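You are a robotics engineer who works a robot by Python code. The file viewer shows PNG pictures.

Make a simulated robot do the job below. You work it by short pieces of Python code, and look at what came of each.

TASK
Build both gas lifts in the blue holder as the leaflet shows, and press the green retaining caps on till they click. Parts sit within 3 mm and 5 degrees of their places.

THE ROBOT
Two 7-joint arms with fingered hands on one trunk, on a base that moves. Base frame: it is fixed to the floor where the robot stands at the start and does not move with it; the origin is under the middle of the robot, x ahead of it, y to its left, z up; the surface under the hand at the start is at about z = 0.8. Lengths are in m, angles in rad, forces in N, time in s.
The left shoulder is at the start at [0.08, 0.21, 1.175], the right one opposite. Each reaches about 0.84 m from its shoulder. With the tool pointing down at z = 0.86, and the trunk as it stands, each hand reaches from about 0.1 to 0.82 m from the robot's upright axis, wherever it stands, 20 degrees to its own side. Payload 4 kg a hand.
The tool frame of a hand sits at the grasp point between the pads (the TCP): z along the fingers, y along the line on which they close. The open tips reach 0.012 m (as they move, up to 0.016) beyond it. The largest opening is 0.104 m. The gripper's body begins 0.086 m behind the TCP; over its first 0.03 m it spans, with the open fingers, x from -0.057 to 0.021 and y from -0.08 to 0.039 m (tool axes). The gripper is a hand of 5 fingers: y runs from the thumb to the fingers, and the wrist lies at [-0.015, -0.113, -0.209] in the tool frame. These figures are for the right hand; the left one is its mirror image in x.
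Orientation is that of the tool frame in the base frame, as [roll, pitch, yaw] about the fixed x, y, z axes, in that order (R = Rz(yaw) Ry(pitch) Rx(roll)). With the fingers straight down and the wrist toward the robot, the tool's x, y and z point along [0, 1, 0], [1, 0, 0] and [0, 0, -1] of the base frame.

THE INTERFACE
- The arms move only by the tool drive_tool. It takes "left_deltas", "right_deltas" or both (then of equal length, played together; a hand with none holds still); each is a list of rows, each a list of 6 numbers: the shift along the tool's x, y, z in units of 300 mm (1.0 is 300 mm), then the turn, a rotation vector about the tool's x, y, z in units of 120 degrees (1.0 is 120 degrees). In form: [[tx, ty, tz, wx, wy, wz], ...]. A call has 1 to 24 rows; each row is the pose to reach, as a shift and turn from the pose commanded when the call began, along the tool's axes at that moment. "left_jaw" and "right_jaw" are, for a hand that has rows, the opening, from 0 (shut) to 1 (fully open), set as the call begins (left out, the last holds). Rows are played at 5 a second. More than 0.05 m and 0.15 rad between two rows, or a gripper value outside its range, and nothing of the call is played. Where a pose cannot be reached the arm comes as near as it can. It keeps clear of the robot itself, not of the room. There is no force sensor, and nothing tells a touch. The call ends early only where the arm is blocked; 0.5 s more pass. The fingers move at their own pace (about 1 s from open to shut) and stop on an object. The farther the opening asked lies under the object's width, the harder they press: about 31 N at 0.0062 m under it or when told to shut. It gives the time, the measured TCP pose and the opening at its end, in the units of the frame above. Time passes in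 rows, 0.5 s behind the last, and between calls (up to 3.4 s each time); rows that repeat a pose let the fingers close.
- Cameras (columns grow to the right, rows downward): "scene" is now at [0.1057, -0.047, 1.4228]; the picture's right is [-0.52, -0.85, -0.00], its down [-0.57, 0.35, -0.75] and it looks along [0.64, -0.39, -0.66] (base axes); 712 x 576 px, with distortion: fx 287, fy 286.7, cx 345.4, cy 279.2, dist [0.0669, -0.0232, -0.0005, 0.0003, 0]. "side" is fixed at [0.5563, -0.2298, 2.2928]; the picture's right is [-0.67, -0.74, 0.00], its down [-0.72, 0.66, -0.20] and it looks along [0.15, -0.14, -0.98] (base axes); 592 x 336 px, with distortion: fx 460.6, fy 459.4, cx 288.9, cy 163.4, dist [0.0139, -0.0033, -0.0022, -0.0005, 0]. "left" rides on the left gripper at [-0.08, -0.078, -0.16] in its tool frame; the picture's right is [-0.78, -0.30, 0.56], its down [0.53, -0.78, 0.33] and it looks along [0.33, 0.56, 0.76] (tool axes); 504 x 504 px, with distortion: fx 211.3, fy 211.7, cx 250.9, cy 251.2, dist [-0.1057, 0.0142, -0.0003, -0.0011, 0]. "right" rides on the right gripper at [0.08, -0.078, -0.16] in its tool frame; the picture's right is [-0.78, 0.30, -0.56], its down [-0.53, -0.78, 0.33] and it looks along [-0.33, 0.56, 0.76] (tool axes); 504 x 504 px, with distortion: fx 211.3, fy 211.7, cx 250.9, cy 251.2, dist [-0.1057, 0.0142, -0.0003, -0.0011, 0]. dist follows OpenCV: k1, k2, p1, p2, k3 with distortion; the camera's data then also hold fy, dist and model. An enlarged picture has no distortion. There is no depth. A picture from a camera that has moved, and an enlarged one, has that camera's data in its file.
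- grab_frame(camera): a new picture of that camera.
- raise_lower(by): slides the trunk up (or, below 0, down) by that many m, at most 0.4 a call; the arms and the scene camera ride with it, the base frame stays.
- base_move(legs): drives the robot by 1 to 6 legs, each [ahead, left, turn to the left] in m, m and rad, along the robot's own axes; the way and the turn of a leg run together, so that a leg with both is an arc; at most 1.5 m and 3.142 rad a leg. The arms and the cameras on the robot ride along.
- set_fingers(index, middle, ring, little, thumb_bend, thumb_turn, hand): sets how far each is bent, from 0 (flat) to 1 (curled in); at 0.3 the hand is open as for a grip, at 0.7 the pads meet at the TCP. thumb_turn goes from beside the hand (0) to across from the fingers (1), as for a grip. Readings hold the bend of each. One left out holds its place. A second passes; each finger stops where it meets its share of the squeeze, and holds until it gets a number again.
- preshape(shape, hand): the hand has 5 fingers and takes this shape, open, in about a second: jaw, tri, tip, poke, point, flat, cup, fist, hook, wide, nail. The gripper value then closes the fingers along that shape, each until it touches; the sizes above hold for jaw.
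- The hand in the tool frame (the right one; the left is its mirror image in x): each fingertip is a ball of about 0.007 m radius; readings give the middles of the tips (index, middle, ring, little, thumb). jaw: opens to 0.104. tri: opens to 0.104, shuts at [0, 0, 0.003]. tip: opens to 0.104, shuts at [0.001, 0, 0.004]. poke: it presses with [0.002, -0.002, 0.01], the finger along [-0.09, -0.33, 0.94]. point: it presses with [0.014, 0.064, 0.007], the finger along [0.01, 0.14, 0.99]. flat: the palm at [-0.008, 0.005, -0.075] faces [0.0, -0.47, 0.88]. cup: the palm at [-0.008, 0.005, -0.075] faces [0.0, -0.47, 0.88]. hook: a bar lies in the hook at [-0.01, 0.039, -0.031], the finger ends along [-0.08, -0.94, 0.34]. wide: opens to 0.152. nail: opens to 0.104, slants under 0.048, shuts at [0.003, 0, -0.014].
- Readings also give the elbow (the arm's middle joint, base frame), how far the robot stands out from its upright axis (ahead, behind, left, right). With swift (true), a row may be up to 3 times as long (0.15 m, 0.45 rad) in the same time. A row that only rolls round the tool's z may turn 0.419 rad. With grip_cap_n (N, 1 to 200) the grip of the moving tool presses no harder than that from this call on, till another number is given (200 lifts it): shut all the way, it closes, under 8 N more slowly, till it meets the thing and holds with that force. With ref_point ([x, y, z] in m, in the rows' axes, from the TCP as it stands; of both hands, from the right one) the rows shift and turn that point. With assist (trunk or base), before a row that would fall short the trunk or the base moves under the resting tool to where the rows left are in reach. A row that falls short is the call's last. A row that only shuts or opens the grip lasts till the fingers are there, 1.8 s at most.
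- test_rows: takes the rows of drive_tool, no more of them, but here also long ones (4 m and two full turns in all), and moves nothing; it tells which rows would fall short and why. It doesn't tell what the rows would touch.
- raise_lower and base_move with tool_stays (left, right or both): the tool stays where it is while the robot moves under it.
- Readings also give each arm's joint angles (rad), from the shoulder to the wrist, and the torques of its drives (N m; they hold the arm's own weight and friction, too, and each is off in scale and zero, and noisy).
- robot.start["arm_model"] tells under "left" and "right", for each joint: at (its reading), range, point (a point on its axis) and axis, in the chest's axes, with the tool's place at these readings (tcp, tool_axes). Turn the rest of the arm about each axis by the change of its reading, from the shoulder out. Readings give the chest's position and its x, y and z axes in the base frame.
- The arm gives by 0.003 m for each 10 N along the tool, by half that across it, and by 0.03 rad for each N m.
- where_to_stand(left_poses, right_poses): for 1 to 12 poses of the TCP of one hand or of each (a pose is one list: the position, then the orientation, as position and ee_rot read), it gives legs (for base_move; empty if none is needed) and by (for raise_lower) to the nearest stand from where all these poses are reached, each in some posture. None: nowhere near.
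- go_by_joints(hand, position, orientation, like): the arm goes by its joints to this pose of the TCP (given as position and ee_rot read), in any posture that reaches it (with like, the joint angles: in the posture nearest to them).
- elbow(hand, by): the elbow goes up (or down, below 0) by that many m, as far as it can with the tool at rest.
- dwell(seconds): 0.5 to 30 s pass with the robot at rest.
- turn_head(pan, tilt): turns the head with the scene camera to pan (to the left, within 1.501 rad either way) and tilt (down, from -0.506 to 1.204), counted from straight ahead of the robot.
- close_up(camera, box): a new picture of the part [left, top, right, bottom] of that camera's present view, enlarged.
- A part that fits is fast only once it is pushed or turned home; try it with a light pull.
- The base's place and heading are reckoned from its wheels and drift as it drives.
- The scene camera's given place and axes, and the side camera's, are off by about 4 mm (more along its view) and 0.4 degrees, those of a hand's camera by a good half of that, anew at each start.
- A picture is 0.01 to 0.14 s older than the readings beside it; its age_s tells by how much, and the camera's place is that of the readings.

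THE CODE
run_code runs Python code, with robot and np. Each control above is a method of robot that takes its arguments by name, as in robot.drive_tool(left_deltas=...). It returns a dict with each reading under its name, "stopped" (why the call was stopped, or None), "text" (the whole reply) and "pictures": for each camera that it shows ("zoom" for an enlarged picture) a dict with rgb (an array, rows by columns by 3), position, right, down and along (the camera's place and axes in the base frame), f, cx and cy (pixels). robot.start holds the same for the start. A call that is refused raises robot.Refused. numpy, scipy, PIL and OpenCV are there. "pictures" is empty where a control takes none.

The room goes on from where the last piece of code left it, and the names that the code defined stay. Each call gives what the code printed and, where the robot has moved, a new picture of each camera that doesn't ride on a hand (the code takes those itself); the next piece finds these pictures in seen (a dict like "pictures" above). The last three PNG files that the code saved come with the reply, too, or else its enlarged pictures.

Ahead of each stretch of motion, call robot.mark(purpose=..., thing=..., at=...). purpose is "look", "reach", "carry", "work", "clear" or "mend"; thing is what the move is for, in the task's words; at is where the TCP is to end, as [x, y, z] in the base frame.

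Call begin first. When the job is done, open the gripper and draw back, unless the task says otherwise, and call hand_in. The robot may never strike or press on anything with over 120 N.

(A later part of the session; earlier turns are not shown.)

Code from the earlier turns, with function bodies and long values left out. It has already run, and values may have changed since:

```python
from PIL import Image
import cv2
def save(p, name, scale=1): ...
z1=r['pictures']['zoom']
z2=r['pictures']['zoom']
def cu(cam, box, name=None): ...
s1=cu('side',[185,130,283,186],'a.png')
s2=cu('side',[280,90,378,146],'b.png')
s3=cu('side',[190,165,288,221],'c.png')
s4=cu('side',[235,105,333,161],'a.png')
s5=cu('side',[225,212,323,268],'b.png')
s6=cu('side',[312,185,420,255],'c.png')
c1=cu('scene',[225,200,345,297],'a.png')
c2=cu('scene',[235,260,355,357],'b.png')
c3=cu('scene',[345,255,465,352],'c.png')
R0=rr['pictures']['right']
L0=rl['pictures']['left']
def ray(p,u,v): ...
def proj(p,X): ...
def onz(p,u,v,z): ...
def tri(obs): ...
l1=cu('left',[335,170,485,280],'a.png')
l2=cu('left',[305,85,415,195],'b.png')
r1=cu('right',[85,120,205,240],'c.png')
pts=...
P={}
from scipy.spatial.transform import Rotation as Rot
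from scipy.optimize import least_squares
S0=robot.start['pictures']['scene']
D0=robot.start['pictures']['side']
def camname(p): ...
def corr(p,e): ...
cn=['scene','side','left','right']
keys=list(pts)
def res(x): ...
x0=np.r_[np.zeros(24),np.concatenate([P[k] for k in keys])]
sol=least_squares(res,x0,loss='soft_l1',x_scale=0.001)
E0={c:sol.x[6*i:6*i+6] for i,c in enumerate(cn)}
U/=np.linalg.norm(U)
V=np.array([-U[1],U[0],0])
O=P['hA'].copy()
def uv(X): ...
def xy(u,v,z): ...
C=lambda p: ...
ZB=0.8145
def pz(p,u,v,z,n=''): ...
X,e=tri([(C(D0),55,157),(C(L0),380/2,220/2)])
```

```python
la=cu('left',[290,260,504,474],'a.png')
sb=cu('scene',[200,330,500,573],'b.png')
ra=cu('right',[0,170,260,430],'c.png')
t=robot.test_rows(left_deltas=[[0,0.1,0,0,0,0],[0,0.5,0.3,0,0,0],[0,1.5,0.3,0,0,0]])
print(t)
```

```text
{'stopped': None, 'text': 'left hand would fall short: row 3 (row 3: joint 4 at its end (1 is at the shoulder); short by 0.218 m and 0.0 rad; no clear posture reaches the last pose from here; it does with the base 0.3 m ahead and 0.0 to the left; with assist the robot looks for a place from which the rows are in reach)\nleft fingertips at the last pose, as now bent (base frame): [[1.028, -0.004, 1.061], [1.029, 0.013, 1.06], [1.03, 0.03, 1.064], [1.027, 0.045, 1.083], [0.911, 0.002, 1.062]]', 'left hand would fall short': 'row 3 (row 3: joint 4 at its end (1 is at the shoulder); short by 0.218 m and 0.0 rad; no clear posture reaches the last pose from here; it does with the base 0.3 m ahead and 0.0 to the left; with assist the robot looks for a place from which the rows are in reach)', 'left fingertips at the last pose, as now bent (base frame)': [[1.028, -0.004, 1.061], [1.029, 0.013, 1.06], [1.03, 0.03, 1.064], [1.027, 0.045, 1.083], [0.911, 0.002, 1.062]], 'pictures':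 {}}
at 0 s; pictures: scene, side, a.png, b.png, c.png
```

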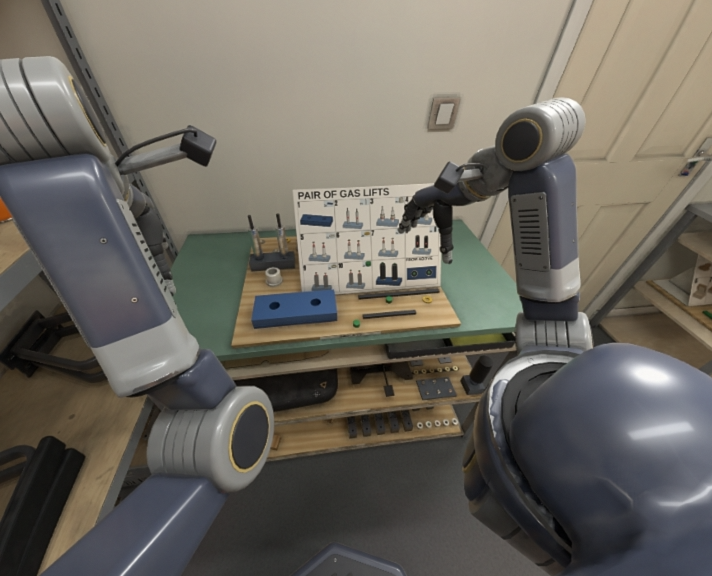

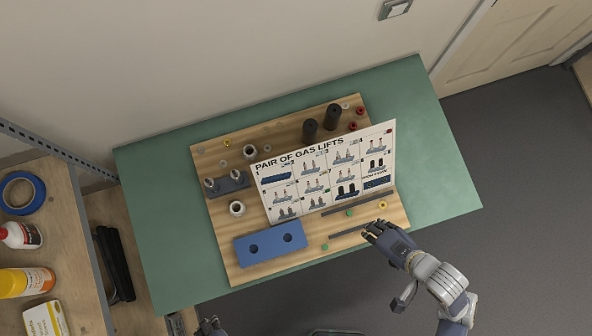

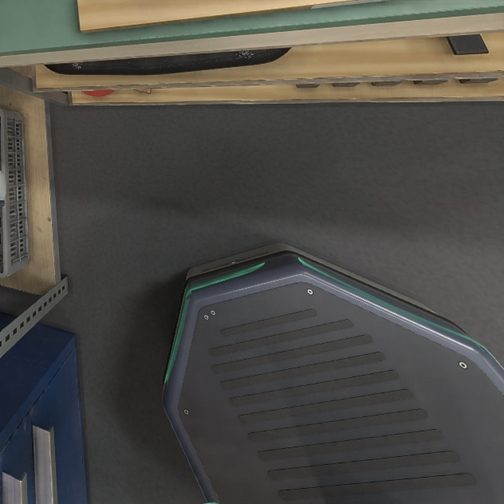

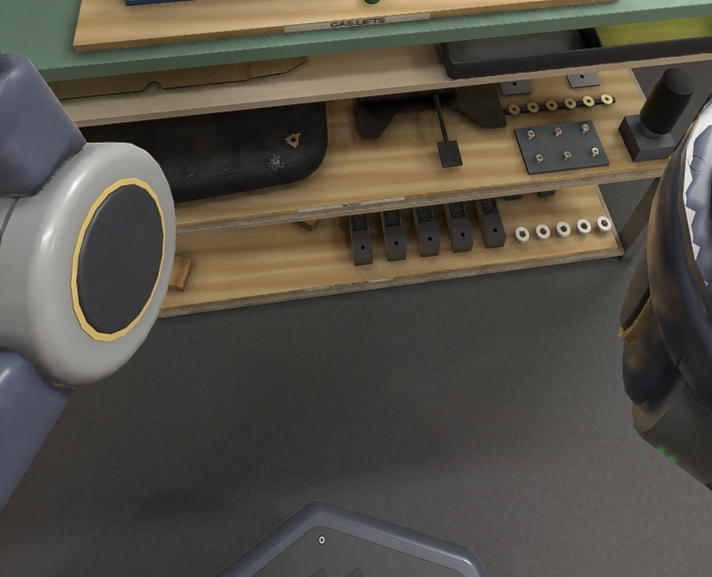

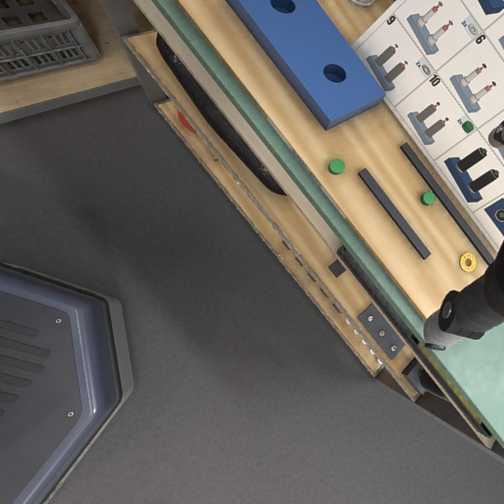

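```python
for n,o in dict(lowshelf_r=[(C(sb),623,253),(C(ra),375,376)],lowshelf_l=[(C(la),72,103),(C(ra),160,107)],mid_l=[(C(la),37,88),(C(ra),128,38)],
  screw=[(C(la),310,291),(C(ra),58.5,321),(C(sb),321.5,540)],screw2=[(C(la),463,365),(C(ra),71,413)],basec=[(C(la),283,243),(C(ra),120,297)]).items():
    X,e=tri(o);print(n,X,uv(X),e)
for z in (0.1,0.2,0.3):
  print('z',z)
  for a,b in [(283,243),(188,270),(163,400),(466,334)]:pz(la,a,b,z,'baseL')
  for a,b in [(120,297),(133,388),(0,262),(58,500)]:pz(ra,a,b,z,'baseR')
for z in (0,0.1):
  pz(la,66,285,z,'post');pz(la,50,100,z,'leftshelf');pz(la,77,335,z,'cab');pz(la,88,500,z,'cab')
lb=cu('left',[200,330,420,504],'a.png')
lc=cu('left',[0,0,260,330],'b.png')
```

```text
lowshelf_r [ 0.2731 -0.7959  0.0055] [ 0.7284 -0.0928  0.0055] [0.0, 0.0]
lowshelf_l [0.7074 0.1636 0.0202] [-0.3249 -0.0913  0.0202] [1.9, 1.9]
mid_l [0.6985 0.1533 0.3829] [-0.3118 -0.0952  0.3829] [1.1, 1.1]
screw [ 0.2057 -0.0895  0.2463] [ 0.1121 -0.4446  0.2463] [1.0, 0.7, 0.9]
screw2 [ 0.092  -0.2057  0.2566] [ 0.2648 -0.5005  0.2566] [1.5, 1.5]
basec [ 0.2544 -0.105   0.0778] [ 0.1062 -0.3939  0.0778] [3.8, 3.8]
z 0.1
baseL [ 0.2542 -0.1031  0.1   ] [ 0.1046 -0.3948  0.1   ]
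baseL [0.2556 0.0973 0.1   ] [-0.0787 -0.4759  0.1   ]
baseL [0.0616 0.2824 0.1   ] [-0.1677 -0.7289  0.1   ]
baseL [ 0.0733 -0.2587  0.1   ] [ 0.3208 -0.4958  0.1   ]
baseR [ 0.2595 -0.1108  0.1   ] [ 0.1094 -0.3869  0.1   ]
baseR [ 0.1155 -0.2503  0.1   ] [ 0.2958 -0.4607  0.1   ]
baseR [0.2499 0.1001 0.1   ] [-0.0789 -0.4823  0.1   ]
baseR [-0.0651 -0.2646  0.1   ] [ 0.3831 -0.6195  0.1   ]
z 0.2
baseL [ 0.2697 -0.101   0.2   ] [ 0.0963 -0.3815  0.2   ]
baseL [0.271  0.0828 0.2   ] [-0.0718 -0.4559  0.2   ]
baseL [0.093  0.2527 0.2   ] [-0.1535 -0.688   0.2   ]
baseL [ 0.1038 -0.2438  0.2   ] [ 0.2947 -0.4741  0.2   ]
baseR [ 0.2665 -0.1303  0.2   ] [ 0.1244 -0.3724  0.2   ]
baseR [ 0.1348 -0.2579  0.2   ] [ 0.2948 -0.44    0.2   ]
baseR [0.2577 0.0625 0.2   ] [-0.0478 -0.4597  0.2   ]
baseR [-0.0303 -0.271   0.2   ] [ 0.3746 -0.5852  0.2   ]
z 0.3
baseL [ 0.2853 -0.099   0.3   ] [ 0.088  -0.3682  0.3   ]
baseL [0.2865 0.0684 0.3   ] [-0.065  -0.4359  0.3   ]
baseL [0.1244 0.223  0.3   ] [-0.1394 -0.6472  0.3   ]
baseL [ 0.1342 -0.2289  0.3   ] [ 0.2685 -0.4525  0.3   ]
baseR [ 0.2735 -0.1499  0.3   ] [ 0.1393 -0.358   0.3   ]
baseR [ 0.1542 -0.2655  0.3   ] [ 0.2938 -0.4192  0.3   ]
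baseR [0.2655 0.0249 0.3   ] [-0.0167 -0.4371  0.3   ]
baseR [ 0.0045 -0.2774  0.3   ] [ 0.3661 -0.5508  0.3   ]
post [0.2829 0.4272 0.    ] [-0.3906 -0.5867  0.    ]
leftshelf [0.7483 0.2277 0.    ] [-0.4001 -0.0804  0.    ]
cab [0.1768 0.4531 0.    ] [-0.3707 -0.694   0.    ]
cab [-0.1089  0.5863 -0.    ] [-0.3746 -1.0092 -0.    ]
post [0.2951 0.3888 0.1   ] [-0.3606 -0.5598  0.1   ]
leftshelf [0.725  0.2044 0.1   ] [-0.3693 -0.092   0.1   ]
cab [0.1971 0.4127 0.1   ] [-0.3421 -0.6589  0.1   ]
cab [-0.0669  0.5357  0.1   ] [-0.3458 -0.9501  0.1   ]
at 0 s; pictures: a.png, b.png
```

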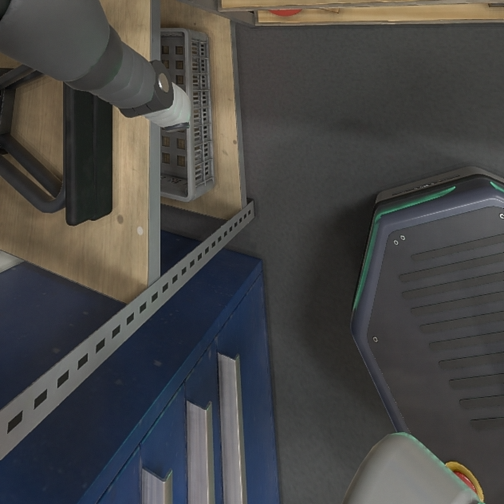

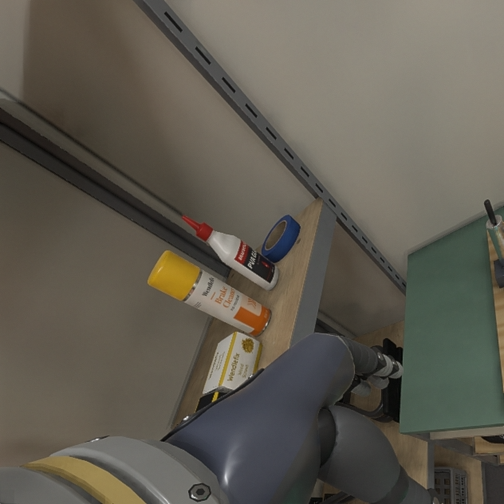

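```python
AM=robot.start['arm_model']
def fk_raw(h,q):
    m=AM[h];R=np.eye(3);t=np.zeros(3);pts_=[];ax=[]
    for i in range(7):
        p=np.array(m['point'][i]);a=np.array(m['axis'][i]);a/=np.linalg.norm(a)
        pts_.append(R@p+t);ax.append(R@a)
        Ri=Rot.from_rotvec(a*(q[i]-m['at'][i])).as_matrix()
        t=R@(p-Ri@p)+t;R=R@Ri
    return R@np.array(m['tcp'])+t,R@np.array(m['tool_axes']).T,np.array(pts_),np.array(ax)
for h in('left','right'):
    p,R,pp,ax=fk_raw(h,np.zeros(7));print(h,p,'\n',R,'\n',np.c_[pp,ax])
```

```text
left [ 0.0439  0.1957 -0.8355] 
 [[-0.0001  0.8    -0.6   ]
 [ 1.     -0.001  -0.0014]
 [-0.0018 -0.6    -0.8   ]] 
 [[ 0.077   0.2122  0.0699 -0.0024  0.0018  1.    ]
 [ 0.0772  0.2121 -0.0001  0.0001 -1.      0.0017]
 [ 0.0774  0.2119 -0.09   -0.0023  0.0018  1.    ]
 [ 0.0578  0.2116 -0.3001  0.0002 -1.      0.0018]
 [ 0.0781  0.2114 -0.3961 -0.0023  0.0017  1.    ]
 [ 0.0786  0.2111 -0.6001  0.0001 -1.      0.0017]
 [ 0.0787  0.2109 -0.6701 -0.0024  0.0017  1.    ]]
right [ 0.0438 -0.1944 -0.8349] 
 [[ 0.0001  0.8001 -0.5999]
 [ 1.     -0.0012 -0.0015]
 [-0.0019 -0.5999 -0.8001]] 
 [[ 0.077  -0.2078  0.0707  0.0024 -0.0018 -1.    ]
 [ 0.0772 -0.2079  0.0007 -0.     -1.      0.0017]
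 [ 0.0773 -0.2081 -0.0893  0.0024 -0.0018 -1.    ]
 [ 0.0578 -0.2084 -0.2994  0.     -1.      0.0018]
 [ 0.0781 -0.2086 -0.3953  0.0023 -0.0019 -1.    ]
 [ 0.0786 -0.209  -0.5994 -0.0001 -1.      0.0019]
 [ 0.0787 -0.2092 -0.6693  0.0024 -0.0019 -1.    ]]
at 0 s; pictures: none, as the robot has not moved
```

```python
def Rz(a):c,s=np.cos(a),np.sin(a);return np.array([[c,-s,0],[s,c,0],[0,0,1.]])
def Ry(a):c,s=np.cos(a),np.sin(a);return np.array([[c,0,s],[0,1,0],[-s,0,c]])
def Rx(a):c,s=np.cos(a),np.sin(a);return np.array([[1,0,0],[0,c,-s],[0,s,c]])
RT0=np.array([[0,.8,-.6],[1,0,0],[0,-.6,-.8]])
SG={'left':1,'right':-1}
LIM=np.array(AM['left']['range'])
def wrist_t(h):return np.array([0.015*SG[h],-0.113,-0.209])
def shoulder(h,st):  # st=(x,y,heading,chest z) base frame
    return np.array([st[0],st[1],st[3]])+Rz(st[2])@np.array([0.08,0.21*SG[h],0])
def fk(h,q,st):
    s=SG[h];S=shoulder(h,st)
    Ru=Rz(st[2])@Rz(s*q[0])@Ry(-q[1])@Rz(s*q[2]);E=S+Ru@np.array([-.02,0,-.3])
    Rf=Ru@Ry(-q[3]);W=E+Rf@np.array([.02,0,-.3])
    Rt=Rf@Rz(s*q[4])@Ry(-q[5])@Rz(s*q[6])@RT0
    return W-Rt@wrist_t(h),Rt,S,E,W
def zyz(R):
    b=np.arccos(np.clip(R[2,2],-1,1));a=np.arctan2(R[1,2],R[0,2]);c=np.arctan2(R[2,1],-R[2,0])
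    w=lambda x:(x+np.pi)%(2*np.pi)-np.pi
    return [(a,b,c),(w(a+np.pi),-b,w(c+np.pi))]
def ik(h,p,R,st,psis=np.radians(np.arange(-180,180,10)),margin=0.0):
    s=SG[h];S=shoulder(h,st);W=p+R@wrist_t(h);d=W-S;L=np.linalg.norm(d);l=np.hypot(.02,.3)
    if L>2*l-1e-4:return []
    q4=2*np.arccos(L/2/l)-2*np.arctan(.02/.3)
    if not LIM[3,0]+margin*.5<=q4<=LIM[3,1]-margin:return []
    e0=np.array([-.02,0,-.3]);w0=e0+Ry(-q4)@np.array([.02,0,-.3]);a0=w0/np.linalg.norm(w0);b0=e0-a0*(a0@e0);b0/=np.linalg.norm(b0)
    a=d/L;dn=np.array([0,0,-1.]);b=dn-a*(a@dn);b/=np.linalg.norm(b);c=np.cross(a,b)*s
    out=[]
    for ps in psis:  # 0 = elbow down, + = outward
        bb=np.cos(ps)*b+np.sin(ps)*c
        Ru=np.c_[a,bb,np.cross(a,bb)]@np.c_[a0,b0,np.cross(a0,b0)].T
        Rw=(Ru@Ry(-q4)).T@R@RT0.T
        for A in zyz(Rz(st[2]).T@Ru):
            for B in zyz(Rw):
                q=np.array([s*A[0],-A[1],s*A[2],q4,s*B[0],-B[1],s*B[2]])
                m=np.minimum(q-LIM[:,0],LIM[:,1]-q);m[3]=9
                if m.min()>=margin:out.append((ps,q,m.min()))
    return out
st0=(0.0005,0.0029,-0.002,1.1757)
for h in SG:
    p,R,S,E,W=fk(h,robot.start[h+'_joint angles'],st0);print(p,robot.start[h+'_position'],E,robot.start[h+'_elbow'])
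def Rdown(az):
    # fingers down; tool y points along azimuth az (deg) measured in the board frame from +V toward -U (counter-clockwise)
    a=np.radians(az);y=np.cos(a)*V-np.sin(a)*U;z=np.array([0,0,-1.]);return np.c_[np.cross(y,z),y,z]
HV=np.arctan2(V[1],V[0])
def stand(u,v,hd,z=1.1757):X=xy(u,v,0);return (X[0],X[1],HV+np.radians(hd),z)
def uvs(X):X=np.atleast_2d(X);return np.c_[(X-O)@U,(X-O)@V,X[:,2]]
# obstacles in the board frame
LA=np.array([0.072,0.052,0.8145]);LD=np.array([0,0.153,0.2645]);LL=np.linalg.norm(LD);LD=LD/LL
def d_leaf(Q):
    r=Q-LA;a=np.clip(r[:,0],0,0.42);b=np.clip(r@LD,0,LL)
    return np.linalg.norm(r-np.outer(a,[1,0,0])-np.outer(b,LD),axis=1)-0.003
def d_post(Q,u,v,r,zt):
    return np.hypot(np.maximum(np.hypot(Q[:,0]-u,Q[:,1]-v)-r,0),np.maximum(Q[:,2]-zt,0))
POSTS={'A':(0,0,.024,1.01),'B':(.11,0,.024,1.01),'t1':(.279,.289,.023,.96),'t2':(.362,.312,.023,.96)}
def handspheres(h):
    m=-SG[h]
    L=[((-.017,-.02,-.1),.045),((-.015,-.05,-.125),.05),((-.015,-.08,-.165),.045),((-.015,.02,-.07),.03),((-.04,.02,-.07),.02),((0,-.05,-.06),.02),((.08,-.083,-.168),.028),((.04,-.09,-.175),.015)]
    return np.array([[a[0]*m,a[1],a[2]] for a,r in L]),np.array([r for a,r in L])
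def spheres(h,p,R,S,E,W):
    t=np.linspace(0,1,9)[:,None];hs,hr=handspheres(h)
    Q=np.r_[S+(E-S)*t,E+(W-E)*t,p+hs@R.T];r=np.r_[np.full(9,.06),np.full(8,.052),[.06],hr]
    return uvs(Q),r
def clear(h,q,st,skip=(),detail=False):
    p,R,S,E,W=fk(h,q,st);Q,r=spheres(h,p,R,S,E,W)
    D={'leaf':(d_leaf(Q)-r).min(),'shelf':(Q[:,0]+.38-r).min(),'wall':(.465-Q[:,1]-r).min(),'table':np.where(Q[:,1]>-.15,Q[:,2]-.85-r,1)[:18].min()}
    for k,o in POSTS.items():
        if k not in skip:D[k]=(d_post(Q,*o)-r).min()
    c=uv([st[0],st[1],0]);D['body']=(np.hypot(Q[6:,0]-c[0],Q[6:,1]-c[1])-.15-r[6:]).min()
    return D if detail else min(D.values())
def best(h,p,st,azs=range(-180,180,15),skip=(),margin=0.1,top=1):
    out=[]
    for az in azs:
        for ps,q,m in ik(h,p,Rdown(az),st,np.radians(np.arange(-40,160,15)),margin):
            out.append((round(float(clear(h,q,st,skip)),3),az,round(np.degrees(ps)),np.round(q,2)))
    out.sort(key=lambda t:-t[0]);return out[:top]
for stp in [(-.08,-.385,-70,1.1757),(-.08,-.385,-45,1.1757),(-.06,-.385,-45,1.1),(-0.0,-.385,-45,1.1757),(-.08,-.385,-25,1.1757)]:
    st=stand(*stp);print(stp,uv(shoulder('left',st)))
    for k in('br2','br1','w3','bush2top','bearB','w1'):print('  ',k,best('left',P[k],st,azs=range(-120,30,10)))
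```

```text
[0.5188 0.0045 1.1557] [0.521, 0.0012, 1.1529] [0.2791 0.0027 1.0919] [0.2807, 0.0004, 1.0898]
[ 0.4167 -0.4143  1.1112] [0.4201, -0.4175, 1.1072] [ 0.1738 -0.4639  1.0502] [0.173, -0.4639, 1.0485]
(-0.08, -0.385, -70, 1.1757) [-0.0766 -0.1603  1.1757]
   br2 [(0.032, -80, 80, array([ 1.21,  1.26, -1.48,  0.57,  1.88, -0.96, -1.03]))]
   br1 [(0.039, -80, 50, array([ 1.3 ,  1.09, -0.98,  0.68,  1.38, -1.16, -1.05]))]
   w3 [(0.051, -110, 65, array([ 1.36,  1.16, -1.26,  0.72,  1.72, -1.36, -1.48]))]
   bush2top [(0.068, -100, 50, array([ 1.55,  1.06, -1.03,  0.97,  1.46, -1.47, -1.28]))]
   bearB [(0.05, -20, 50, array([-1.36, -0.88,  1.93,  1.33,  0.65, -1.06,  0.29]))]
   w1 [(0.059, 20, 50, array([-1.3 , -0.87,  1.9 ,  1.37,  0.29, -1.31,  0.97]))]
(-0.08, -0.385, -45, 1.1757) [-0.1719 -0.1799  1.1757]
   br2 [(0.009, -60, 65, array([ 0.44,  1.25, -1.18,  0.31,  1.44, -0.81, -0.58]))]
   br1 [(0.039, -80, 5, array([ 0.42,  1.27, -0.09,  0.1 ,  0.7 , -1.08, -1.24]))]
   w3 [(0.051, -110, 50, array([ 0.49,  1.25, -0.9 ,  0.2 ,  1.51, -1.36, -1.6 ]))]
   bush2top [(0.068, -100, 20, array([ 0.65,  1.03, -0.4 ,  0.71,  0.97, -1.54, -1.32]))]
   bearB [(0.05, -20, 35, array([ 0.91,  0.83, -0.84,  1.14,  0.4 , -1.12,  0.3 ]))]
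   w1 [(0.059, 20, 50, array([ 1.08,  0.92, -1.15,  1.2 ,  0.24, -1.35,  1.12]))]
(-0.06, -0.385, -45, 1.1) [-0.1519 -0.1799  1.1   ]
   br2 [(0.031, -70, 65, array([ 0.55,  1.35, -1.17,  0.43,  1.52, -1.02, -0.71]))]
   br1 [(0.039, -80, 50, array([ 0.62,  1.3 , -0.91,  0.45,  1.39, -1.19, -0.98]))]
   w3 [(0.051, -110, 50, array([ 0.64,  1.28, -0.91,  0.5 ,  1.5 , -1.49, -1.4 ]))]
   bush2top [(0.068, -100, 50, array([ 0.88,  1.24, -0.94,  0.83,  1.48, -1.5 , -1.15]))]
   bearB [(0.05, -20, 65, array([ 1.14,  1.19, -1.3 ,  1.26,  0.81, -1.13,  0.54]))]
   w1 [(0.059, 20, 125, array([ 1.09,  1.79, -2.17,  1.32,  1.22, -0.96,  1.61]))]
(-0.0, -0.385, -45, 1.1757) [-0.0919 -0.1799  1.1757]
   br2 [(0.02, -70, 65, array([ 0.7 ,  1.2 , -1.21,  0.52,  1.55, -0.94, -0.84]))]
   br1 [(0.039, -80, 50, array([ 0.74,  1.16, -0.94,  0.47,  1.42, -1.14, -1.14]))]
   w3 [(0.051, -110, 65, array([ 0.8 ,  1.2 , -1.21,  0.52,  1.74, -1.37, -1.56]))]
   bush2top [(0.068, -100, 50, array([ 1.02,  1.1 , -0.99,  0.83,  1.47, -1.46, -1.33]))]
   bearB [(0.05, -20, 50, array([ 1.24,  0.92, -1.16,  1.23,  0.65, -1.04,  0.28]))]
   w1 [(0.059, 20, 50, array([ 1.31,  0.9 , -1.19,  1.28,  0.29, -1.29,  0.98]))]
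(-0.08, -0.385, -25, 1.1757) [-0.2365 -0.2237  1.1757]
   br2 []
   br1 []
   w3 [(0.01, -70, -10, array([-0.08,  1.15,  0.18,  0.33,  0.33, -1.04, -0.93]))]
   bush2top [(0.056, -90, -10, array([ 0.05,  1.24,  0.18,  0.26,  0.45, -1.32, -1.34]))]
   bearB [(0.05, -20, 5, array([ 0.08,  0.93, -0.11,  0.74,  0.03, -1.03,  0.09]))]
   w1 [(0.059, 20, 20, array([ 0.23,  0.9 , -0.43,  0.83, -0.16, -1.27,  0.92]))]
at 0 s; pictures: none, as the robot has not moved
```

```python
def scan(h,p,st,azs,skip=(),margin=0.15,cmin=0.02):
    s=''
    for az in azs:
        ok=[np.degrees(ps) for ps,q,m in ik(h,p,Rdown(az),st,np.radians(np.arange(-30,131,10)),margin) if abs(q[2])<2.4 and q[1]>-0.3 and clear(h,q,st,skip)>cmin]
        if ok:s+=' %d:[%d,%d]'%(az,round(min(ok)),round(max(ok)))
    return s
for stp in [(-.07,-.385,-60,1.1757),(-.07,-.385,-50,1.25),(-.07,-.385,-60,1.3),(-.07,-.385,-40,1.1757)]:
    st=stand(*stp);print(stp,uv(shoulder('left',st)))
    for n,u in(('A',0),('B',.11)):
        for z in(.93,1.01,1.15):print('  ',n,z,scan('left',xy(u,0,z),st,range(-150,61,30),skip=(n,)))
    for k in('br2','br1','w3','bush2top','bearB','w1','w2'):print('  ',k,scan('left',P[k],st,range(-120,31,15),margin=0.05,cmin=.015))
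```

```text
(-0.07, -0.385, -60, 1.1757) [-0.1057 -0.1631  1.1757]
   A 0.93  60:[110,120]
   A 1.01 
   A 1.15 
   B 0.93  -150:[50,120] -120:[40,120] 0:[110,120] 30:[110,120] 60:[120,120]
   B 1.01  -150:[60,110] -120:[40,110] -90:[40,100] 0:[110,110]
   B 1.15  -150:[70,90] -120:[50,90] -90:[50,90] -60:[70,90]
   br2  -90:[60,100] -75:[40,130] -60:[40,110]
   br1  -90:[20,130] -75:[30,130] -60:[30,130] -45:[30,130]
   w3  -120:[30,130] -105:[30,130] -90:[20,130]
   bush2top  -120:[10,130] -105:[10,130] -90:[10,130] -75:[10,130]
   bearB  -90:[0,130] -75:[0,130] -60:[10,130] -45:[10,130] -30:[20,130] -15:[20,130] 0:[20,130]
   w1  -90:[-30,130] -75:[-20,130] -60:[-10,130] -45:[0,130] -30:[20,130] -15:[30,130] 0:[30,130] 15:[30,130] 30:[20,130]
   w2  -120:[0,130] -105:[0,130] -90:[0,130] -75:[10,130] -60:[30,130] -45:[30,130] -30:[40,130] -15:[40,130] 0:[40,130]
(-0.07, -0.385, -50, 1.25) [-0.1437 -0.1727  1.25  ]
   A 0.93  -150:[50,130] 0:[0,120] 30:[100,130] 60:[100,130]
   A 1.01  -120:[40,40] 30:[110,120] 60:[110,120]
   A 1.15 
   B 0.93  -150:[40,130] -120:[20,130] 0:[90,130] 30:[100,130] 60:[110,130]
   B 1.01  -150:[50,120] -120:[30,120] -90:[20,120] -60:[30,120] -30:[80,120] 0:[100,120] 30:[110,120] 60:[120,120]
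   B 1.15  -150:[60,100] -120:[50,100] -90:[50,100] -60:[70,100] -30:[100,100]
   br2 
   br1  -75:[-30,130] -60:[10,130] -45:[30,130]
   w3  -105:[-30,130] -90:[10,130]
   bush2top  -120:[-30,130] -105:[-10,130] -90:[0,130] -75:[0,130]
   bearB  -90:[-30,130] -75:[-30,130] -60:[-10,130] -45:[0,130] -30:[0,130] -15:[0,130] 0:[10,130]
   w1  -90:[-30,130] -75:[-30,130] -60:[-30,130] -45:[-10,130] -30:[-10,130] -15:[-10,130] 0:[-10,130] 15:[0,130] 30:[0,130]
   w2  -120:[-30,130] -105:[-30,130] -90:[-10,130] -75:[-10,130] -60:[-10,130] -45:[-10,120] -30:[-10,120] -15:[0,120] 0:[10,120]
(-0.07, -0.385, -60, 1.3) [-0.1057 -0.1631  1.3   ]
   A 0.93  -150:[110,120] 30:[100,100] 60:[100,120]
   A 1.01  -150:[120,130] 30:[110,130] 60:[110,130]
   A 1.15 
   B 0.93  -150:[30,130] -120:[10,120] 0:[10,120] 30:[100,120] 60:[100,130]
   B 1.01  -150:[50,130] -120:[30,130] -90:[10,130] -60:[10,130] -30:[10,130] 0:[100,130] 30:[110,130] 60:[110,130]
   B 1.15  -150:[60,110] -120:[40,110] -90:[40,90] 0:[110,110]
   br2 
   br1  -75:[0,130] -60:[20,130] -45:[60,110]
   w3  -105:[-10,130] -90:[0,130]
   bush2top  -120:[-30,130] -105:[-30,130] -90:[0,130] -75:[10,130]
   bearB  -75:[-30,130] -60:[-10,130] -45:[0,130] -30:[10,120] -15:[10,120] 0:[20,120]
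   w1  -75:[-30,130] -60:[-30,130] -45:[-10,130] -30:[0,120] -15:[0,120] 0:[0,120] 15:[10,120] 30:[10,120]
   w2  -120:[-30,130] -105:[-30,130] -90:[-10,130] -75:[0,120] -60:[0,120] -45:[0,120] -30:[0,120] -15:[10,120] 0:[20,120]
(-0.07, -0.385, -40, 1.1757) [-0.1794 -0.1887  1.1757]
   A 0.93  -150:[50,50] 0:[100,120] 30:[110,120] 60:[110,120]
   A 1.01  0:[110,110]
   A 1.15  -150:[70,70] -120:[50,50]
   B 0.93  -150:[40,130] -120:[30,120] 0:[100,120] 30:[110,120] 60:[120,130]
   B 1.01  -150:[50,110] -120:[40,110] -90:[40,110] -60:[50,110] -30:[90,110] 0:[110,110]
   B 1.15  -150:[70,100] -120:[50,90] -90:[50,90] -60:[70,90]
   br2 
   br1  -60:[10,130] -45:[20,130]
   w3  -105:[-30,130] -90:[10,130]
   bush2top  -120:[-30,130] -105:[-10,130] -90:[0,130] -75:[0,130]
   bearB  -90:[-30,130] -75:[-20,130] -60:[-10,130] -45:[-10,130] -30:[-10,130] -15:[0,130] 0:[0,130]
   w1  -90:[-30,130] -75:[-30,130] -60:[-30,130] -45:[-20,130] -30:[-20,130] -15:[-10,130] 0:[-10,130] 15:[-10,130] 30:[0,130]
   w2  -120:[-30,130] -105:[-30,130] -90:[-20,130] -75:[-20,130] -60:[-20,130] -45:[30,130] -30:[30,130] -15:[30,130] 0:[30,130]
at 0 s; pictures: none, as the robot has not moved
```

```python
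for stp in [(0.03,-.395,-5,1.1757),(0.03,-.395,-5,1.28),(0.0,-.395,-10,1.25),(0.06,-.395,0,1.25)]:
    st=stand(*stp);print(stp,uv(shoulder('left',st)))
    for n,u in(('A',0),('B',.11)):
        for z in(.93,1.01,1.15):print('  ',n,z,scan('left',xy(u,0,z),st,range(-120,31,30),skip=(n,)))
    for k in('shA','shB','bush1top','bush2top','bearB','w1','w2','bearF','cap1','cap2'):print('  ',k,scan('left',P[k],st,range(-120,31,15),margin=0.05,cmin=.015))
    for k,X in (('t1',xy(.279,.289,.94)),('t2',xy(.362,.312,.94))):print('  ',k,scan('left',X,st,range(-120,31,15),margin=0.05,cmin=.015,skip=(k,)))
```

```text
(0.03, -0.395, -5, 1.1757) [-0.1722 -0.297   1.1757]
   A 0.93  -120:[40,40] -90:[30,30] -60:[20,30] -30:[20,40] 0:[70,120] 30:[100,120]
   A 1.01  -90:[40,40] -60:[40,40] 30:[110,110]
   A 1.15 
   B 0.93  -120:[40,130] 0:[80,120] 30:[100,130]
   B 1.01  -120:[40,120] -90:[30,110] -60:[30,110] -30:[60,110] 0:[90,110] 30:[110,110]
   B 1.15  -120:[50,100] -90:[50,90] -60:[60,90] -30:[80,90]
   shA  -120:[10,130] -105:[0,130] -90:[-10,130] -75:[-30,130] -60:[-30,40] -45:[-20,40] -30:[-20,40] -15:[-20,130] 0:[-10,130] 15:[0,130] 30:[10,130]
   shB  -120:[-30,130] -105:[-30,130] -90:[-20,130] -75:[-10,130] -60:[-10,130] -45:[0,130] -30:[0,130] -15:[10,130] 0:[20,130]
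   bush1top  -120:[10,130] -105:[-10,130] -90:[-20,130] -75:[-20,130]
   bush2top 
   bearB  -15:[-10,130] 0:[20,130]
   w1  -30:[-30,130] -15:[-30,130] 0:[-20,130] 15:[-10,130] 30:[-10,130]
   w2  -60:[-30,130] -45:[-20,130] -30:[-10,130] -15:[0,130] 0:[10,130]
   bearF  -75:[40,130] -60:[40,130] -45:[60,130]
   cap1  -60:[10,130] -45:[20,130] -30:[20,130] -15:[30,130] 0:[30,130] 15:[90,130] 30:[90,130]
   cap2  -120:[120,130] -105:[130,130] -30:[30,130] -15:[30,130] 0:[40,130] 15:[50,130]
   t1 
   t2 
(0.03, -0.395, -5, 1.28) [-0.1722 -0.297   1.28  ]
   A 0.93  -120:[30,130] -90:[0,30] -60:[10,30] -30:[10,120] 0:[10,130] 30:[90,130]
   A 1.01  -120:[40,40] -90:[20,30] -60:[10,30] -30:[10,30] 0:[100,120] 30:[100,130]
   A 1.15  -120:[50,50] -90:[40,40] -60:[40,40]
   B 0.93  -120:[10,130] 0:[10,130] 30:[90,130]
   B 1.01  -120:[30,130] -90:[10,130] -60:[10,130] -30:[10,130] 0:[70,130] 30:[100,130]
   B 1.15  -120:[40,110] -90:[40,110] -60:[40,110] -30:[70,110] 0:[100,110]
   shA  -120:[-30,130] -105:[-30,130] -90:[-30,130] -75:[-30,130] -60:[-30,130] -45:[-30,40] -30:[-30,130] -15:[-30,130] 0:[-20,130] 15:[-20,130] 30:[-20,130]
   shB  -105:[-30,130] -90:[-30,130] -75:[-30,130] -60:[-30,130] -45:[-30,130] -30:[-30,130] -15:[-20,130] 0:[-10,130]
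   bush1top  -120:[-30,130] -105:[-30,130] -90:[-30,130] -75:[-30,130]
   bush2top 
   bearB 
   w1 
   w2  -45:[-30,130] -30:[-30,130] -15:[-10,130] 0:[10,130]
   bearF 
   cap1  -60:[10,120] -45:[20,120] -30:[30,120] -15:[30,120] 0:[30,120] 15:[30,120] 30:[40,130]
   cap2  -105:[110,130] -90:[130,130] -30:[30,130] -15:[40,130] 0:[60,130]
   t1 
   t2 
(0.0, -0.395, -10, 1.25) [-0.1929 -0.2797  1.25  ]
   A 0.93  -120:[30,40] -90:[10,30] -60:[10,20] -30:[10,130] 0:[10,130] 30:[100,130]
   A 1.01  -120:[40,40] -90:[30,30] -60:[20,30] -30:[30,40] 0:[80,120] 30:[110,120]
   A 1.15  -90:[40,40] 0:[100,100]
   B 0.93  -120:[10,130] 0:[10,130] 30:[90,130]
   B 1.01  -120:[30,130] -90:[10,120] -60:[0,120] -30:[10,120] 0:[90,120] 30:[110,130]
   B 1.15  -120:[50,110] -90:[40,90] -60:[50,100] -30:[70,100] 0:[100,100]
   shA  -120:[-30,130] -105:[-30,130] -90:[-30,130] -75:[-30,40] -60:[-30,40] -45:[-30,30] -30:[-30,40] -15:[-30,40] 0:[-20,130] 15:[-20,130] 30:[-20,130]
   shB  -120:[-30,130] -105:[-30,130] -90:[-30,130] -75:[-30,130] -60:[-30,130] -45:[-30,130] -30:[-30,130] -15:[-20,130] 0:[-20,130]
   bush1top  -120:[-30,130] -105:[-30,130] -90:[-30,130] -75:[-30,130]
   bush2top 
   bearB 
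   w1  -30:[-30,130] -15:[-30,130] 0:[-30,130] 15:[-30,130]
   w2  -60:[-30,130] -45:[-30,130] -30:[-30,130] -15:[-10,130] 0:[10,130]
   bearF 
   cap1  -60:[10,120] -45:[20,120] -30:[20,120] -15:[30,120] 0:[30,130] 15:[30,130] 30:[40,130]
   cap2  -120:[100,130] -105:[120,130] -30:[30,130] -15:[40,130] 0:[50,130]
   t1 
   t2 
(0.06, -0.395, 0, 1.25) [-0.15  -0.315  1.25 ]
   A 0.93  -120:[40,130] -90:[10,40] -60:[0,30] -30:[10,130] 0:[10,130] 30:[90,130]
   A 1.01  -120:[50,130] -90:[30,40] -60:[20,30] -30:[20,40] 0:[110,120] 30:[100,120]
   A 1.15 
   B 0.93  -120:[20,130] 0:[10,130] 30:[90,130]
   B 1.01  -120:[30,130] -90:[20,130] -60:[0,120] -30:[10,120] 0:[80,120] 30:[100,130]
   B 1.15  -120:[50,110] -90:[40,100] -60:[40,100] -30:[70,100] 0:[100,100]
   shA  -105:[-30,130] -90:[-30,130] -75:[-30,130] -60:[-30,130] -45:[-30,130] -30:[-30,130] -15:[-30,130] 0:[-30,130] 15:[-20,130] 30:[-20,130]
   shB  -105:[-30,130] -90:[-30,130] -75:[-30,130] -60:[-30,130] -45:[-30,130] -30:[-30,130] -15:[-20,130] 0:[-20,130]
   bush1top  -120:[-30,130] -105:[-30,130] -90:[-30,130] -75:[-30,130]
   bush2top 
   bearB 
   w1 
   w2  -45:[-30,130] -30:[-30,130] -15:[0,130] 0:[20,130]
   bearF 
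   cap1  -60:[10,120] -45:[20,120] -30:[30,120] -15:[30,120] 0:[40,120] 15:[40,130] 30:[40,130]
   cap2  -120:[100,130] -105:[120,130] -90:[130,130] -30:[30,130] -15:[40,130] 0:[50,130] 15:[80,110]
   t1 
   t2
at 0 s; pictures: none, as the robot has not moved
```

```python
for stp in [(0.08,-.47,-5,1.36),(0.05,-.47,-5,1.36),(0.05,-.48,-5,1.32)]:
    st=stand(*stp);print(stp,uv(shoulder('left',st)))
    for n,u in(('A',0),('B',.11)):
        for z in(.93,1.04):print('  ',n,z,scan('left',xy(u,0,z),st,range(-90,-29,15),skip=(n,)))
    for k,z in(('shA',.94),('shB',.94),('bush1top',.84)):print('  ',k,scan('left',np.r_[P[k][:2],z],st,range(-90,-14,15),margin=0.1,cmin=.015))

from scipy.ndimage import map_coordinates, gaussian_filter
def circ(c,r,th,n=(0,0,1)):
    n=np.array(n,float);n/=np.linalg.norm(n);a=U-n*(n@U);a/=np.linalg.norm(a);b=np.cross(n,a)
    return np.array(c)+r*(np.outer(np.cos(th),a)+np.outer(np.sin(th),b))
def edges(p,c,r,th,w=4,n=(0,0,1),sign=0,minc=3.0):
    if '_g' not in p:p['_g']=np.stack([gaussian_filter(np.asarray(p['rgb'],float)[...,k],0.8) for k in range(3)],-1)
    g=p['_g'];q=proj(p,circ(c,r,th,n));t=proj(p,circ(c,r,th+1e-3,n))-q;t/=np.linalg.norm(t,axis=1)[:,None];nr=np.c_[t[:,1],-t[:,0]]
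    nr*=np.sign(((q-proj(p,c))*nr).sum(1))[:,None]
    s=np.arange(-w-1,w+1.01,0.25);out=[]
    for i in range(len(th)):
        prof=0
        for dt in(-1,0,1):
            xx=q[i]+np.outer(s,nr[i])+dt*t[i]
            prof=prof+np.stack([map_coordinates(g[...,k],[xx[:,1],xx[:,0]],order=1,mode='nearest') for k in range(3)],1)/3
        d=(prof[4:]-prof[:-4]);m=np.linalg.norm(d,axis=1)/1.73
        if sign:m=m*(np.sign(d.sum(1))==sign)
        j=int(m.argmax())
        if m[j]<minc or j<1 or j>len(m)-2:continue
        lo,hi=max(0,j-4),min(len(m),j+5);ww=np.maximum(m[lo:hi]-0.6*m[j],0);so=(s[2:-2][lo:hi]*ww).sum()/ww.sum()
        out.append((th[i],*(q[i]+so*nr[i]),*nr[i],m[j]))
    return np.array(out).reshape(-1,6)
def fitc(ps,c,r,free='xyr',arcs=None,ws=(6,3,2),n=(0,0,1),sign=0,minc=3.0,verbose=True):
    # horizontal circle fitted to image edges in one or more pictures
    c=np.array(c,float);x=np.r_[c,r];idx=['xyzr'.index(k) for k in free]
    for w in ws:
        Es=[]
        for i,p in enumerate(ps):
            a=arcs[i] if arcs and arcs[i] is not None else [(0,360)]
            th=np.radians(np.concatenate([np.arange(a0,a1,4.) for a0,a1 in a]));Es.append(edges(p,x[:3],x[3],th,w,n,sign,minc))
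        def f(y):
            xx=x.copy();xx[idx]=y
            return np.concatenate([((proj(p,circ(xx[:3],xx[3],e[:,0],n))-e[:,1:3])*e[:,3:5]).sum(1) for p,e in zip(ps,Es) if len(e)])
        s=least_squares(f,x[idx],loss='cauchy',f_scale=0.5 if w<4 else 1.0,x_scale=1e-3);x[idx]=s.x
    if verbose:print('fit',np.round(uv(x[:3])*1000,2),'d=%.2f'%(2000*x[3]),'n',[len(e) for e in Es],'inl',int((abs(s.fun)<0.7).sum()),'mad %.2f'%np.median(abs(s.fun)))
    return x[:3],x[3]
def overlay(p,items,name=None,box=None,scale=2):
    im=np.asarray(p['rgb']).astype(np.uint8)
    if box is None:box=(0,0,im.shape[1],im.shape[0])
    x0,y0,x1,y1=[int(b) for b in box];x0=max(x0,0);y0=max(y0,0)
    im=cv2.resize(im[y0:y1,x0:x1],None,fx=scale,fy=scale,interpolation=cv2.INTER_CUBIC)
    cols=[(255,0,0),(0,255,0),(255,255,0),(0,255,255),(255,0,255),(255,128,0)]
    for i,it in enumerate(items):
        X=circ(it[0],it[1],np.radians(np.arange(0,360,10.)),*(it[2:3])) if isinstance(it,tuple) else it
        for q in proj(p,X):
            if np.all(np.abs(q)<5000):cv2.circle(im,(int(round(((q[0]-x0+.5)*scale-.5)*8)),int(round(((q[1]-y0+.5)*scale-.5)*8))),8,cols[i%6],-1,cv2.LINE_AA,3)
    if name:Image.fromarray(im).save(name)
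    return im
for k in('hA','hB'):fitc([C(s5),C(c2),C(l1),C(r1)],P[k],.0145,'xyzr')
for k in('shA','shB'):fitc([C(s3),C(c1),C(l2)],P[k],.014,'xyzr')
fitc([C(s3),C(c1),C(l2),C(r1)],P['bush1top'],.0145,'xyzr')
fitc([C(s3),C(c1),C(l2),C(r1)],P['bush1top'],.019,'xyzr',ws=(3,2))
fitc([C(s3)],np.r_[P['bush1top'][:2],ZB+.004],.024,'xyr')
for k,p_,ro,ri in(('w1',s1,.013,.006),('w2',s1,.013,.006),('w3',s1,.013,.006),('w4',s2,.013,.006),('bearB',s1,.0135,.006),('br1',s4,.011,.006),('br2',s4,.011,.006),('red1',s2,.013,.006),('cap1',s6,.009,None)):
    print(k);fitc([C(p_)],P[k],ro)
    if ri:fitc([C(p_)],P[k],ri,ws=(3,2))
```

```text
(0.08, -0.47, -5, 1.36) [-0.1222 -0.372   1.36  ]
   A 0.93  -90:[-10,120] -75:[0,50] -60:[0,50] -45:[10,50] -30:[10,120]
   A 1.04  -90:[20,130] -75:[0,130] -60:[-10,130] -45:[0,130] -30:[0,130]
   B 0.93 
   B 1.04  -90:[-10,130] -75:[0,130] -60:[0,130] -45:[0,130] -30:[10,130]
   shA  -60:[-30,130] -45:[-30,130] -30:[-30,130] -15:[-30,130]
   shB  -60:[-30,130] -45:[-30,130] -30:[-30,130] -15:[-30,130]
   bush1top  -75:[-30,130]
(0.05, -0.47, -5, 1.36) [-0.1522 -0.372   1.36  ]
   A 0.93  -90:[-10,50] -75:[0,40] -60:[0,40] -45:[10,40] -30:[10,120]
   A 1.04  -90:[10,130] -75:[-10,40] -60:[0,40] -45:[0,130] -30:[0,130]
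   B 0.93 
   B 1.04  -90:[-10,130] -75:[0,130] -60:[0,130] -45:[0,130] -30:[10,130]
   shA  -60:[-30,130] -45:[-30,130] -30:[-30,130] -15:[-30,130]
   shB  -60:[-30,130] -45:[-30,130] -30:[-30,130] -15:[-30,130]
   bush1top  -75:[-30,130]
(0.05, -0.48, -5, 1.32) [-0.1522 -0.382   1.32  ]
   A 0.93  -90:[-20,130] -75:[-10,130] -60:[0,130] -45:[0,40] -30:[10,120]
   A 1.04  -90:[20,130] -75:[10,40] -60:[-10,40] -45:[0,40] -30:[0,130]
   B 0.93 
   B 1.04  -90:[0,130] -75:[-10,130] -60:[0,130] -45:[0,130] -30:[0,130]
   shA  -60:[-30,130] -45:[-30,130] -30:[-30,130] -15:[-30,130]
   shB  -60:[-30,130] -45:[-30,130] -30:[-30,130] -15:[-30,130]
   bush1top  -75:[-30,130]
fit [ -0.31   0.21 849.3 ] d=28.46 n [90, 90, 90, 90] inl 354 mad 0.22
fit [109.67   0.2  849.06] d=28.47 n [90, 90, 90, 90] inl 360 mad 0.17
fit [-59.98 220.07 959.1 ] d=28.01 n [88, 66, 81] inl 193 mad 0.31
fit [ 19.99 219.97 959.06] d=27.93 n [87, 68, 81] inl 185 mad 0.35
fit [-13.63 139.36 854.59] d=28.69 n [90, 90, 90, 90] inl 316 mad 0.23
fit [-12.99 138.23 855.9 ] d=39.85 n [30, 76, 61, 46] inl 126 mad 0.51
fit [-13.42 139.64 818.5 ] d=50.93 n [81] inl 66 mad 0.11
w1
fit [-71.8  362.41 816.5 ] d=26.73 n [90] inl 90 mad 0.05
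fit [-71.69 362.18 816.5 ] d=11.88 n [90] inl 90 mad 0.08
w2
fit [-14.97 296.12 816.5 ] d=26.86 n [90] inl 90 mad 0.03
fit [-14.9  296.07 816.5 ] d=11.78 n [90] inl 90 mad 0.05
w3
fit [139.28 300.96 816.5 ] d=26.90 n [90] inl 90 mad 0.03
fit [139.32 300.78 816.5 ] d=11.53 n [90] inl 90 mad 0.10
w4
fit [432.39 358.6  816.5 ] d=26.88 n [90] inl 90 mad 0.03
fit [432.39 358.46 816.5 ] d=11.78 n [90] inl 90 mad 0.09
bearB
fit [ 18.99 360.64 819.5 ] d=26.75 n [90] inl 90 mad 0.06
fit [ 19.22 360.33 819.5 ] d=11.36 n [90] inl 90 mad 0.07
br1
fit [152.46 363.54 816.5 ] d=21.91 n [79] inl 70 mad 0.12
fit [152.43 363.3  816.5 ] d=11.93 n [90] inl 90 mad 0.09
br2
fit [201.82 363.51 816.5 ] d=21.87 n [71] inl 60 mad 0.12
fit [201.81 363.31 816.5 ] d=12.01 n [90] inl 90 mad 0.07
red1
fit [430.7  281.12 829.5 ] d=26.97 n [89] inl 89 mad 0.05
fit [431.06 281.18 829.5 ] d=11.46 n [90] inl 84 mad 0.13
cap1
fit [213.92 -64.12 825.22] d=18.19 n [90] inl 88 mad 0.17
at 0 s; pictures: none, as the robot has not moved
```

```python
LOG=[];cur=dict(robot.start)
def upd(r,tag=''):
    global cur
    cur={**cur,**{k:v for k,v in r.items() if k!='pictures'}};LOG.append((tag,{k:v for k,v in r.items() if k!='pictures'}))
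    if r.get('stopped'):print('STOPPED',r['stopped'])
    return r
def pose(h):return np.array(cur[h+'_position']),Rot.from_euler('xyz',cur[h+'_ee_rot']).as_matrix()
def stnow():
    x,y,a=cur['robot x, y, heading'];return (x,y,a,cur['chest position'][2])
def azof(R):return np.degrees(np.arctan2(-R[:,1]@U,R[:,1]@V))
def swivel(h):
    p,R,S,E,W=fk(h,cur[h+'_joint angles'],stnow());a=(W-S)/np.linalg.norm(W-S);dn=np.array([0,0,-1.]);b=dn-a*(a@dn);b/=np.linalg.norm(b);c=np.cross(a,b)*SG[h]
    return np.degrees(np.arctan2((E-S)@c,(E-S)@b))
def show(hs=('left',)):
    s=stnow();print('t',cur['clock'],'base uv',uv([s[0],s[1],s[3]]),'hd %.1f'%np.degrees(s[2]-HV))
    for h in hs:
        p,R=pose(h);print(h,'uv',np.round(uv(p)*1000,1),'az %.1f'%azof(R),'tilt',np.round(np.degrees([R[:,2]@U,R[:,2]@V]),2),'w',cur[h+'_grip_width'],'psi %.0f'%swivel(h),'elbow',uv(cur[h+'_elbow']),'q',cur[h+'_joint angles'])
def leg_to(u,v,hd):
    x,y,a,_=stnow();t=stand(u,v,hd);d=Rz(-a)[:2,:2]@np.array([t[0]-x,t[1]-y]);th=(t[2]-a+np.pi)%(2*np.pi)-np.pi
    if abs(th)>1e-4:d=Rz(-th/2)[:2,:2]@d*(th/2)/np.sin(th/2)
    return [float(d[0]),float(d[1]),float(th)]
def mark(purpose,thing,at):robot.mark(purpose=purpose,thing=thing,at=[float(round(x,4)) for x in at])
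mark('reach','gas lift cartridge',xy(-.06,.22,.94))
lg=leg_to(0.08,-0.47,-5);print(lg)
r=upd(robot.base_move(legs=[lg]));print(r['text']);show(('left','right'))
r=upd(robot.raise_lower(by=0.175,tool_stays='both'));print(r['text']);show(('left','right'))
r=upd(robot.turn_head(pan=0.3,tilt=0.95));print(r['pictures'].keys())
```

```text
[0.2044439422743369, -0.0014382439089324532, -0.5089313366368122]
clock: 2.4
left_position: [0.6545, -0.3082, 1.1539]
left_ee_rot: [-3.139, -0.002, 1.059]
left_grip_width: 0.1035
left_shape: jaw
left_bend: [0.3, 0.3, 0.3, 0.3, 0.3, 0.97]
left_fingertips: [[-0.0061, 0.0578, 0.0023], [0.011, 0.0596, 0.0037], [0.0285, 0.0597, 0.0003], [0.0443, 0.0566, -0.0192], [0.0001, -0.0594, 0.0021]]
left_joint angles: [-0.787, 1.353, 0.346, 1.452, -0.778, -2.016, -0.014]
left_joint torques: [-0.7, 14.27, -1.81, 1.56, -0.21, 0.78, 0.06]
left_elbow: [0.4419, -0.1927, 1.0922]
right_position: [0.3592, -0.6238, 1.1079]
right_ee_rot: [-3.139, -0.002, 1.059]
right_grip_width: 0.1036
right_shape: jaw
right_bend: [0.3, 0.3, 0.3, 0.3, 0.3, 0.97]
right_fingertips: [[0.0059, 0.0583, 0.0035], [-0.0112, 0.0592, 0.0041], [-0.0277, 0.059, -0.0001], [-0.0428, 0.0566, -0.0189], [0.0, -0.0585, 0.0023]]
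right_joint angles: [1.185, 1.199, -0.476, 1.784, 1.089, -2.016, 0.066]
right_joint torques: [1.59, 12.94, 2.61, 1.26, -0.28, 0.6, 0.1]
right_elbow: [0.1211, -0.5474, 1.0505]
trunk travel left (down, up): [-0.55, 0.29]
robot x, y, heading: [0.1983, -0.0538, -0.515]
stands out: [0.597, 0.27, 0.299, 0.534]
chest position: [0.2, -0.0572, 1.1742]
chest axes: [[0.8717, -0.49, -0.0023], [0.49, 0.8717, 0.0017], [0.0012, -0.0026, 1.0]]
head pan, tilt: [-0.552, 0.724]
t 2.4 base uv [ 0.0826 -0.466   1.1742] hd -5.2
left uv [ 127.    54.4 1153.9] az -5.0 tilt [-0.13 -0.14] w 0.1035 psi -22 elbow [ 0.1091 -0.1869  1.0922] q [-0.787, 1.353, 0.346, 1.452, -0.778, -2.016, -0.014]
right uv [ 536.1  -85.  1107.9] az -5.0 tilt [-0.13 -0.14] w 0.1036 psi 28 elbow [ 0.5643 -0.3335  1.0505] q [1.185, 1.199, -0.476, 1.784, 1.089, -2.016, 0.066]
clock: 5.7
left_position: [0.6546, -0.3081, 1.1535]
left_ee_rot: [-3.139, -0.002, 1.058]
left_grip_width: 0.1035
left_shape: jaw
left_bend: [0.3, 0.3, 0.3, 0.3, 0.3, 0.97]
left_fingertips: [[-0.0061, 0.0578, 0.0023], [0.011, 0.0596, 0.0037], [0.0285, 0.0597, 0.0003], [0.0443, 0.0566, -0.0192], [0.0001, -0.0594, 0.0021]]
left_joint angles: [-0.883, 0.85, 0.485, 1.649, -0.62, -1.726, 0.112]
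left_joint torques: [-0.09, 12.79, -1.61, 3.08, -0.34, 0.74, 0.02]
left_elbow: [0.3974, -0.1221, 1.1384]
right_position: [0.359, -0.6238, 1.1077]
right_ee_rot: [-3.139, -0.002, 1.059]
right_grip_width: 0.1036
right_shape: jaw
right_bend: [0.3, 0.3, 0.3, 0.3, 0.3, 0.97]
right_fingertips: [[0.0059, 0.0583, 0.0035], [-0.0112, 0.0592, 0.0041], [-0.0277, 0.059, -0.0001], [-0.0428, 0.0566, -0.0189], [0.0, -0.0585, 0.0023]]
right_joint angles: [1.358, 0.648, -0.731, 1.902, 0.775, -1.7, -0.227]
right_joint torques: [1.14, 10.25, 2.2, 3.93, -0.02, 0.56, 0.12]
right_elbow: [0.1021, -0.434, 1.1019]
trunk travel left (down, up): [-0.725, 0.115]
robot x, y, heading: [0.1983, -0.0538, -0.515]
stands out: [0.597, 0.27, 0.299, 0.48]
chest position: [0.199, -0.0572, 1.3492]
chest axes: [[0.8717, -0.49, -0.0021], [0.49, 0.8717, 0.0015], [0.0011, -0.0023, 1.0]]
head pan, tilt: [-0.552, 0.724]
t 5.7 base uv [ 0.0826 -0.466   1.3492] hd -5.2
left uv [ 126.9   54.5 1153.5] az -5.1 tilt [-0.13 -0.14] w 0.1035 psi -21 elbow [ 0.063  -0.2565  1.1384] q [-0.883, 0.85, 0.485, 1.649, -0.62, -1.726, 0.112]
right uv [ 536.2  -85.2 1107.7] az -5.0 tilt [-0.13 -0.14] w 0.1036 psi 24 elbow [ 0.4688 -0.3974  1.1019] q [1.358, 0.648, -0.731, 1.902, 0.775, -1.7, -0.227]
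dict_keys([])
at 7 s; pictures: scene, side
```

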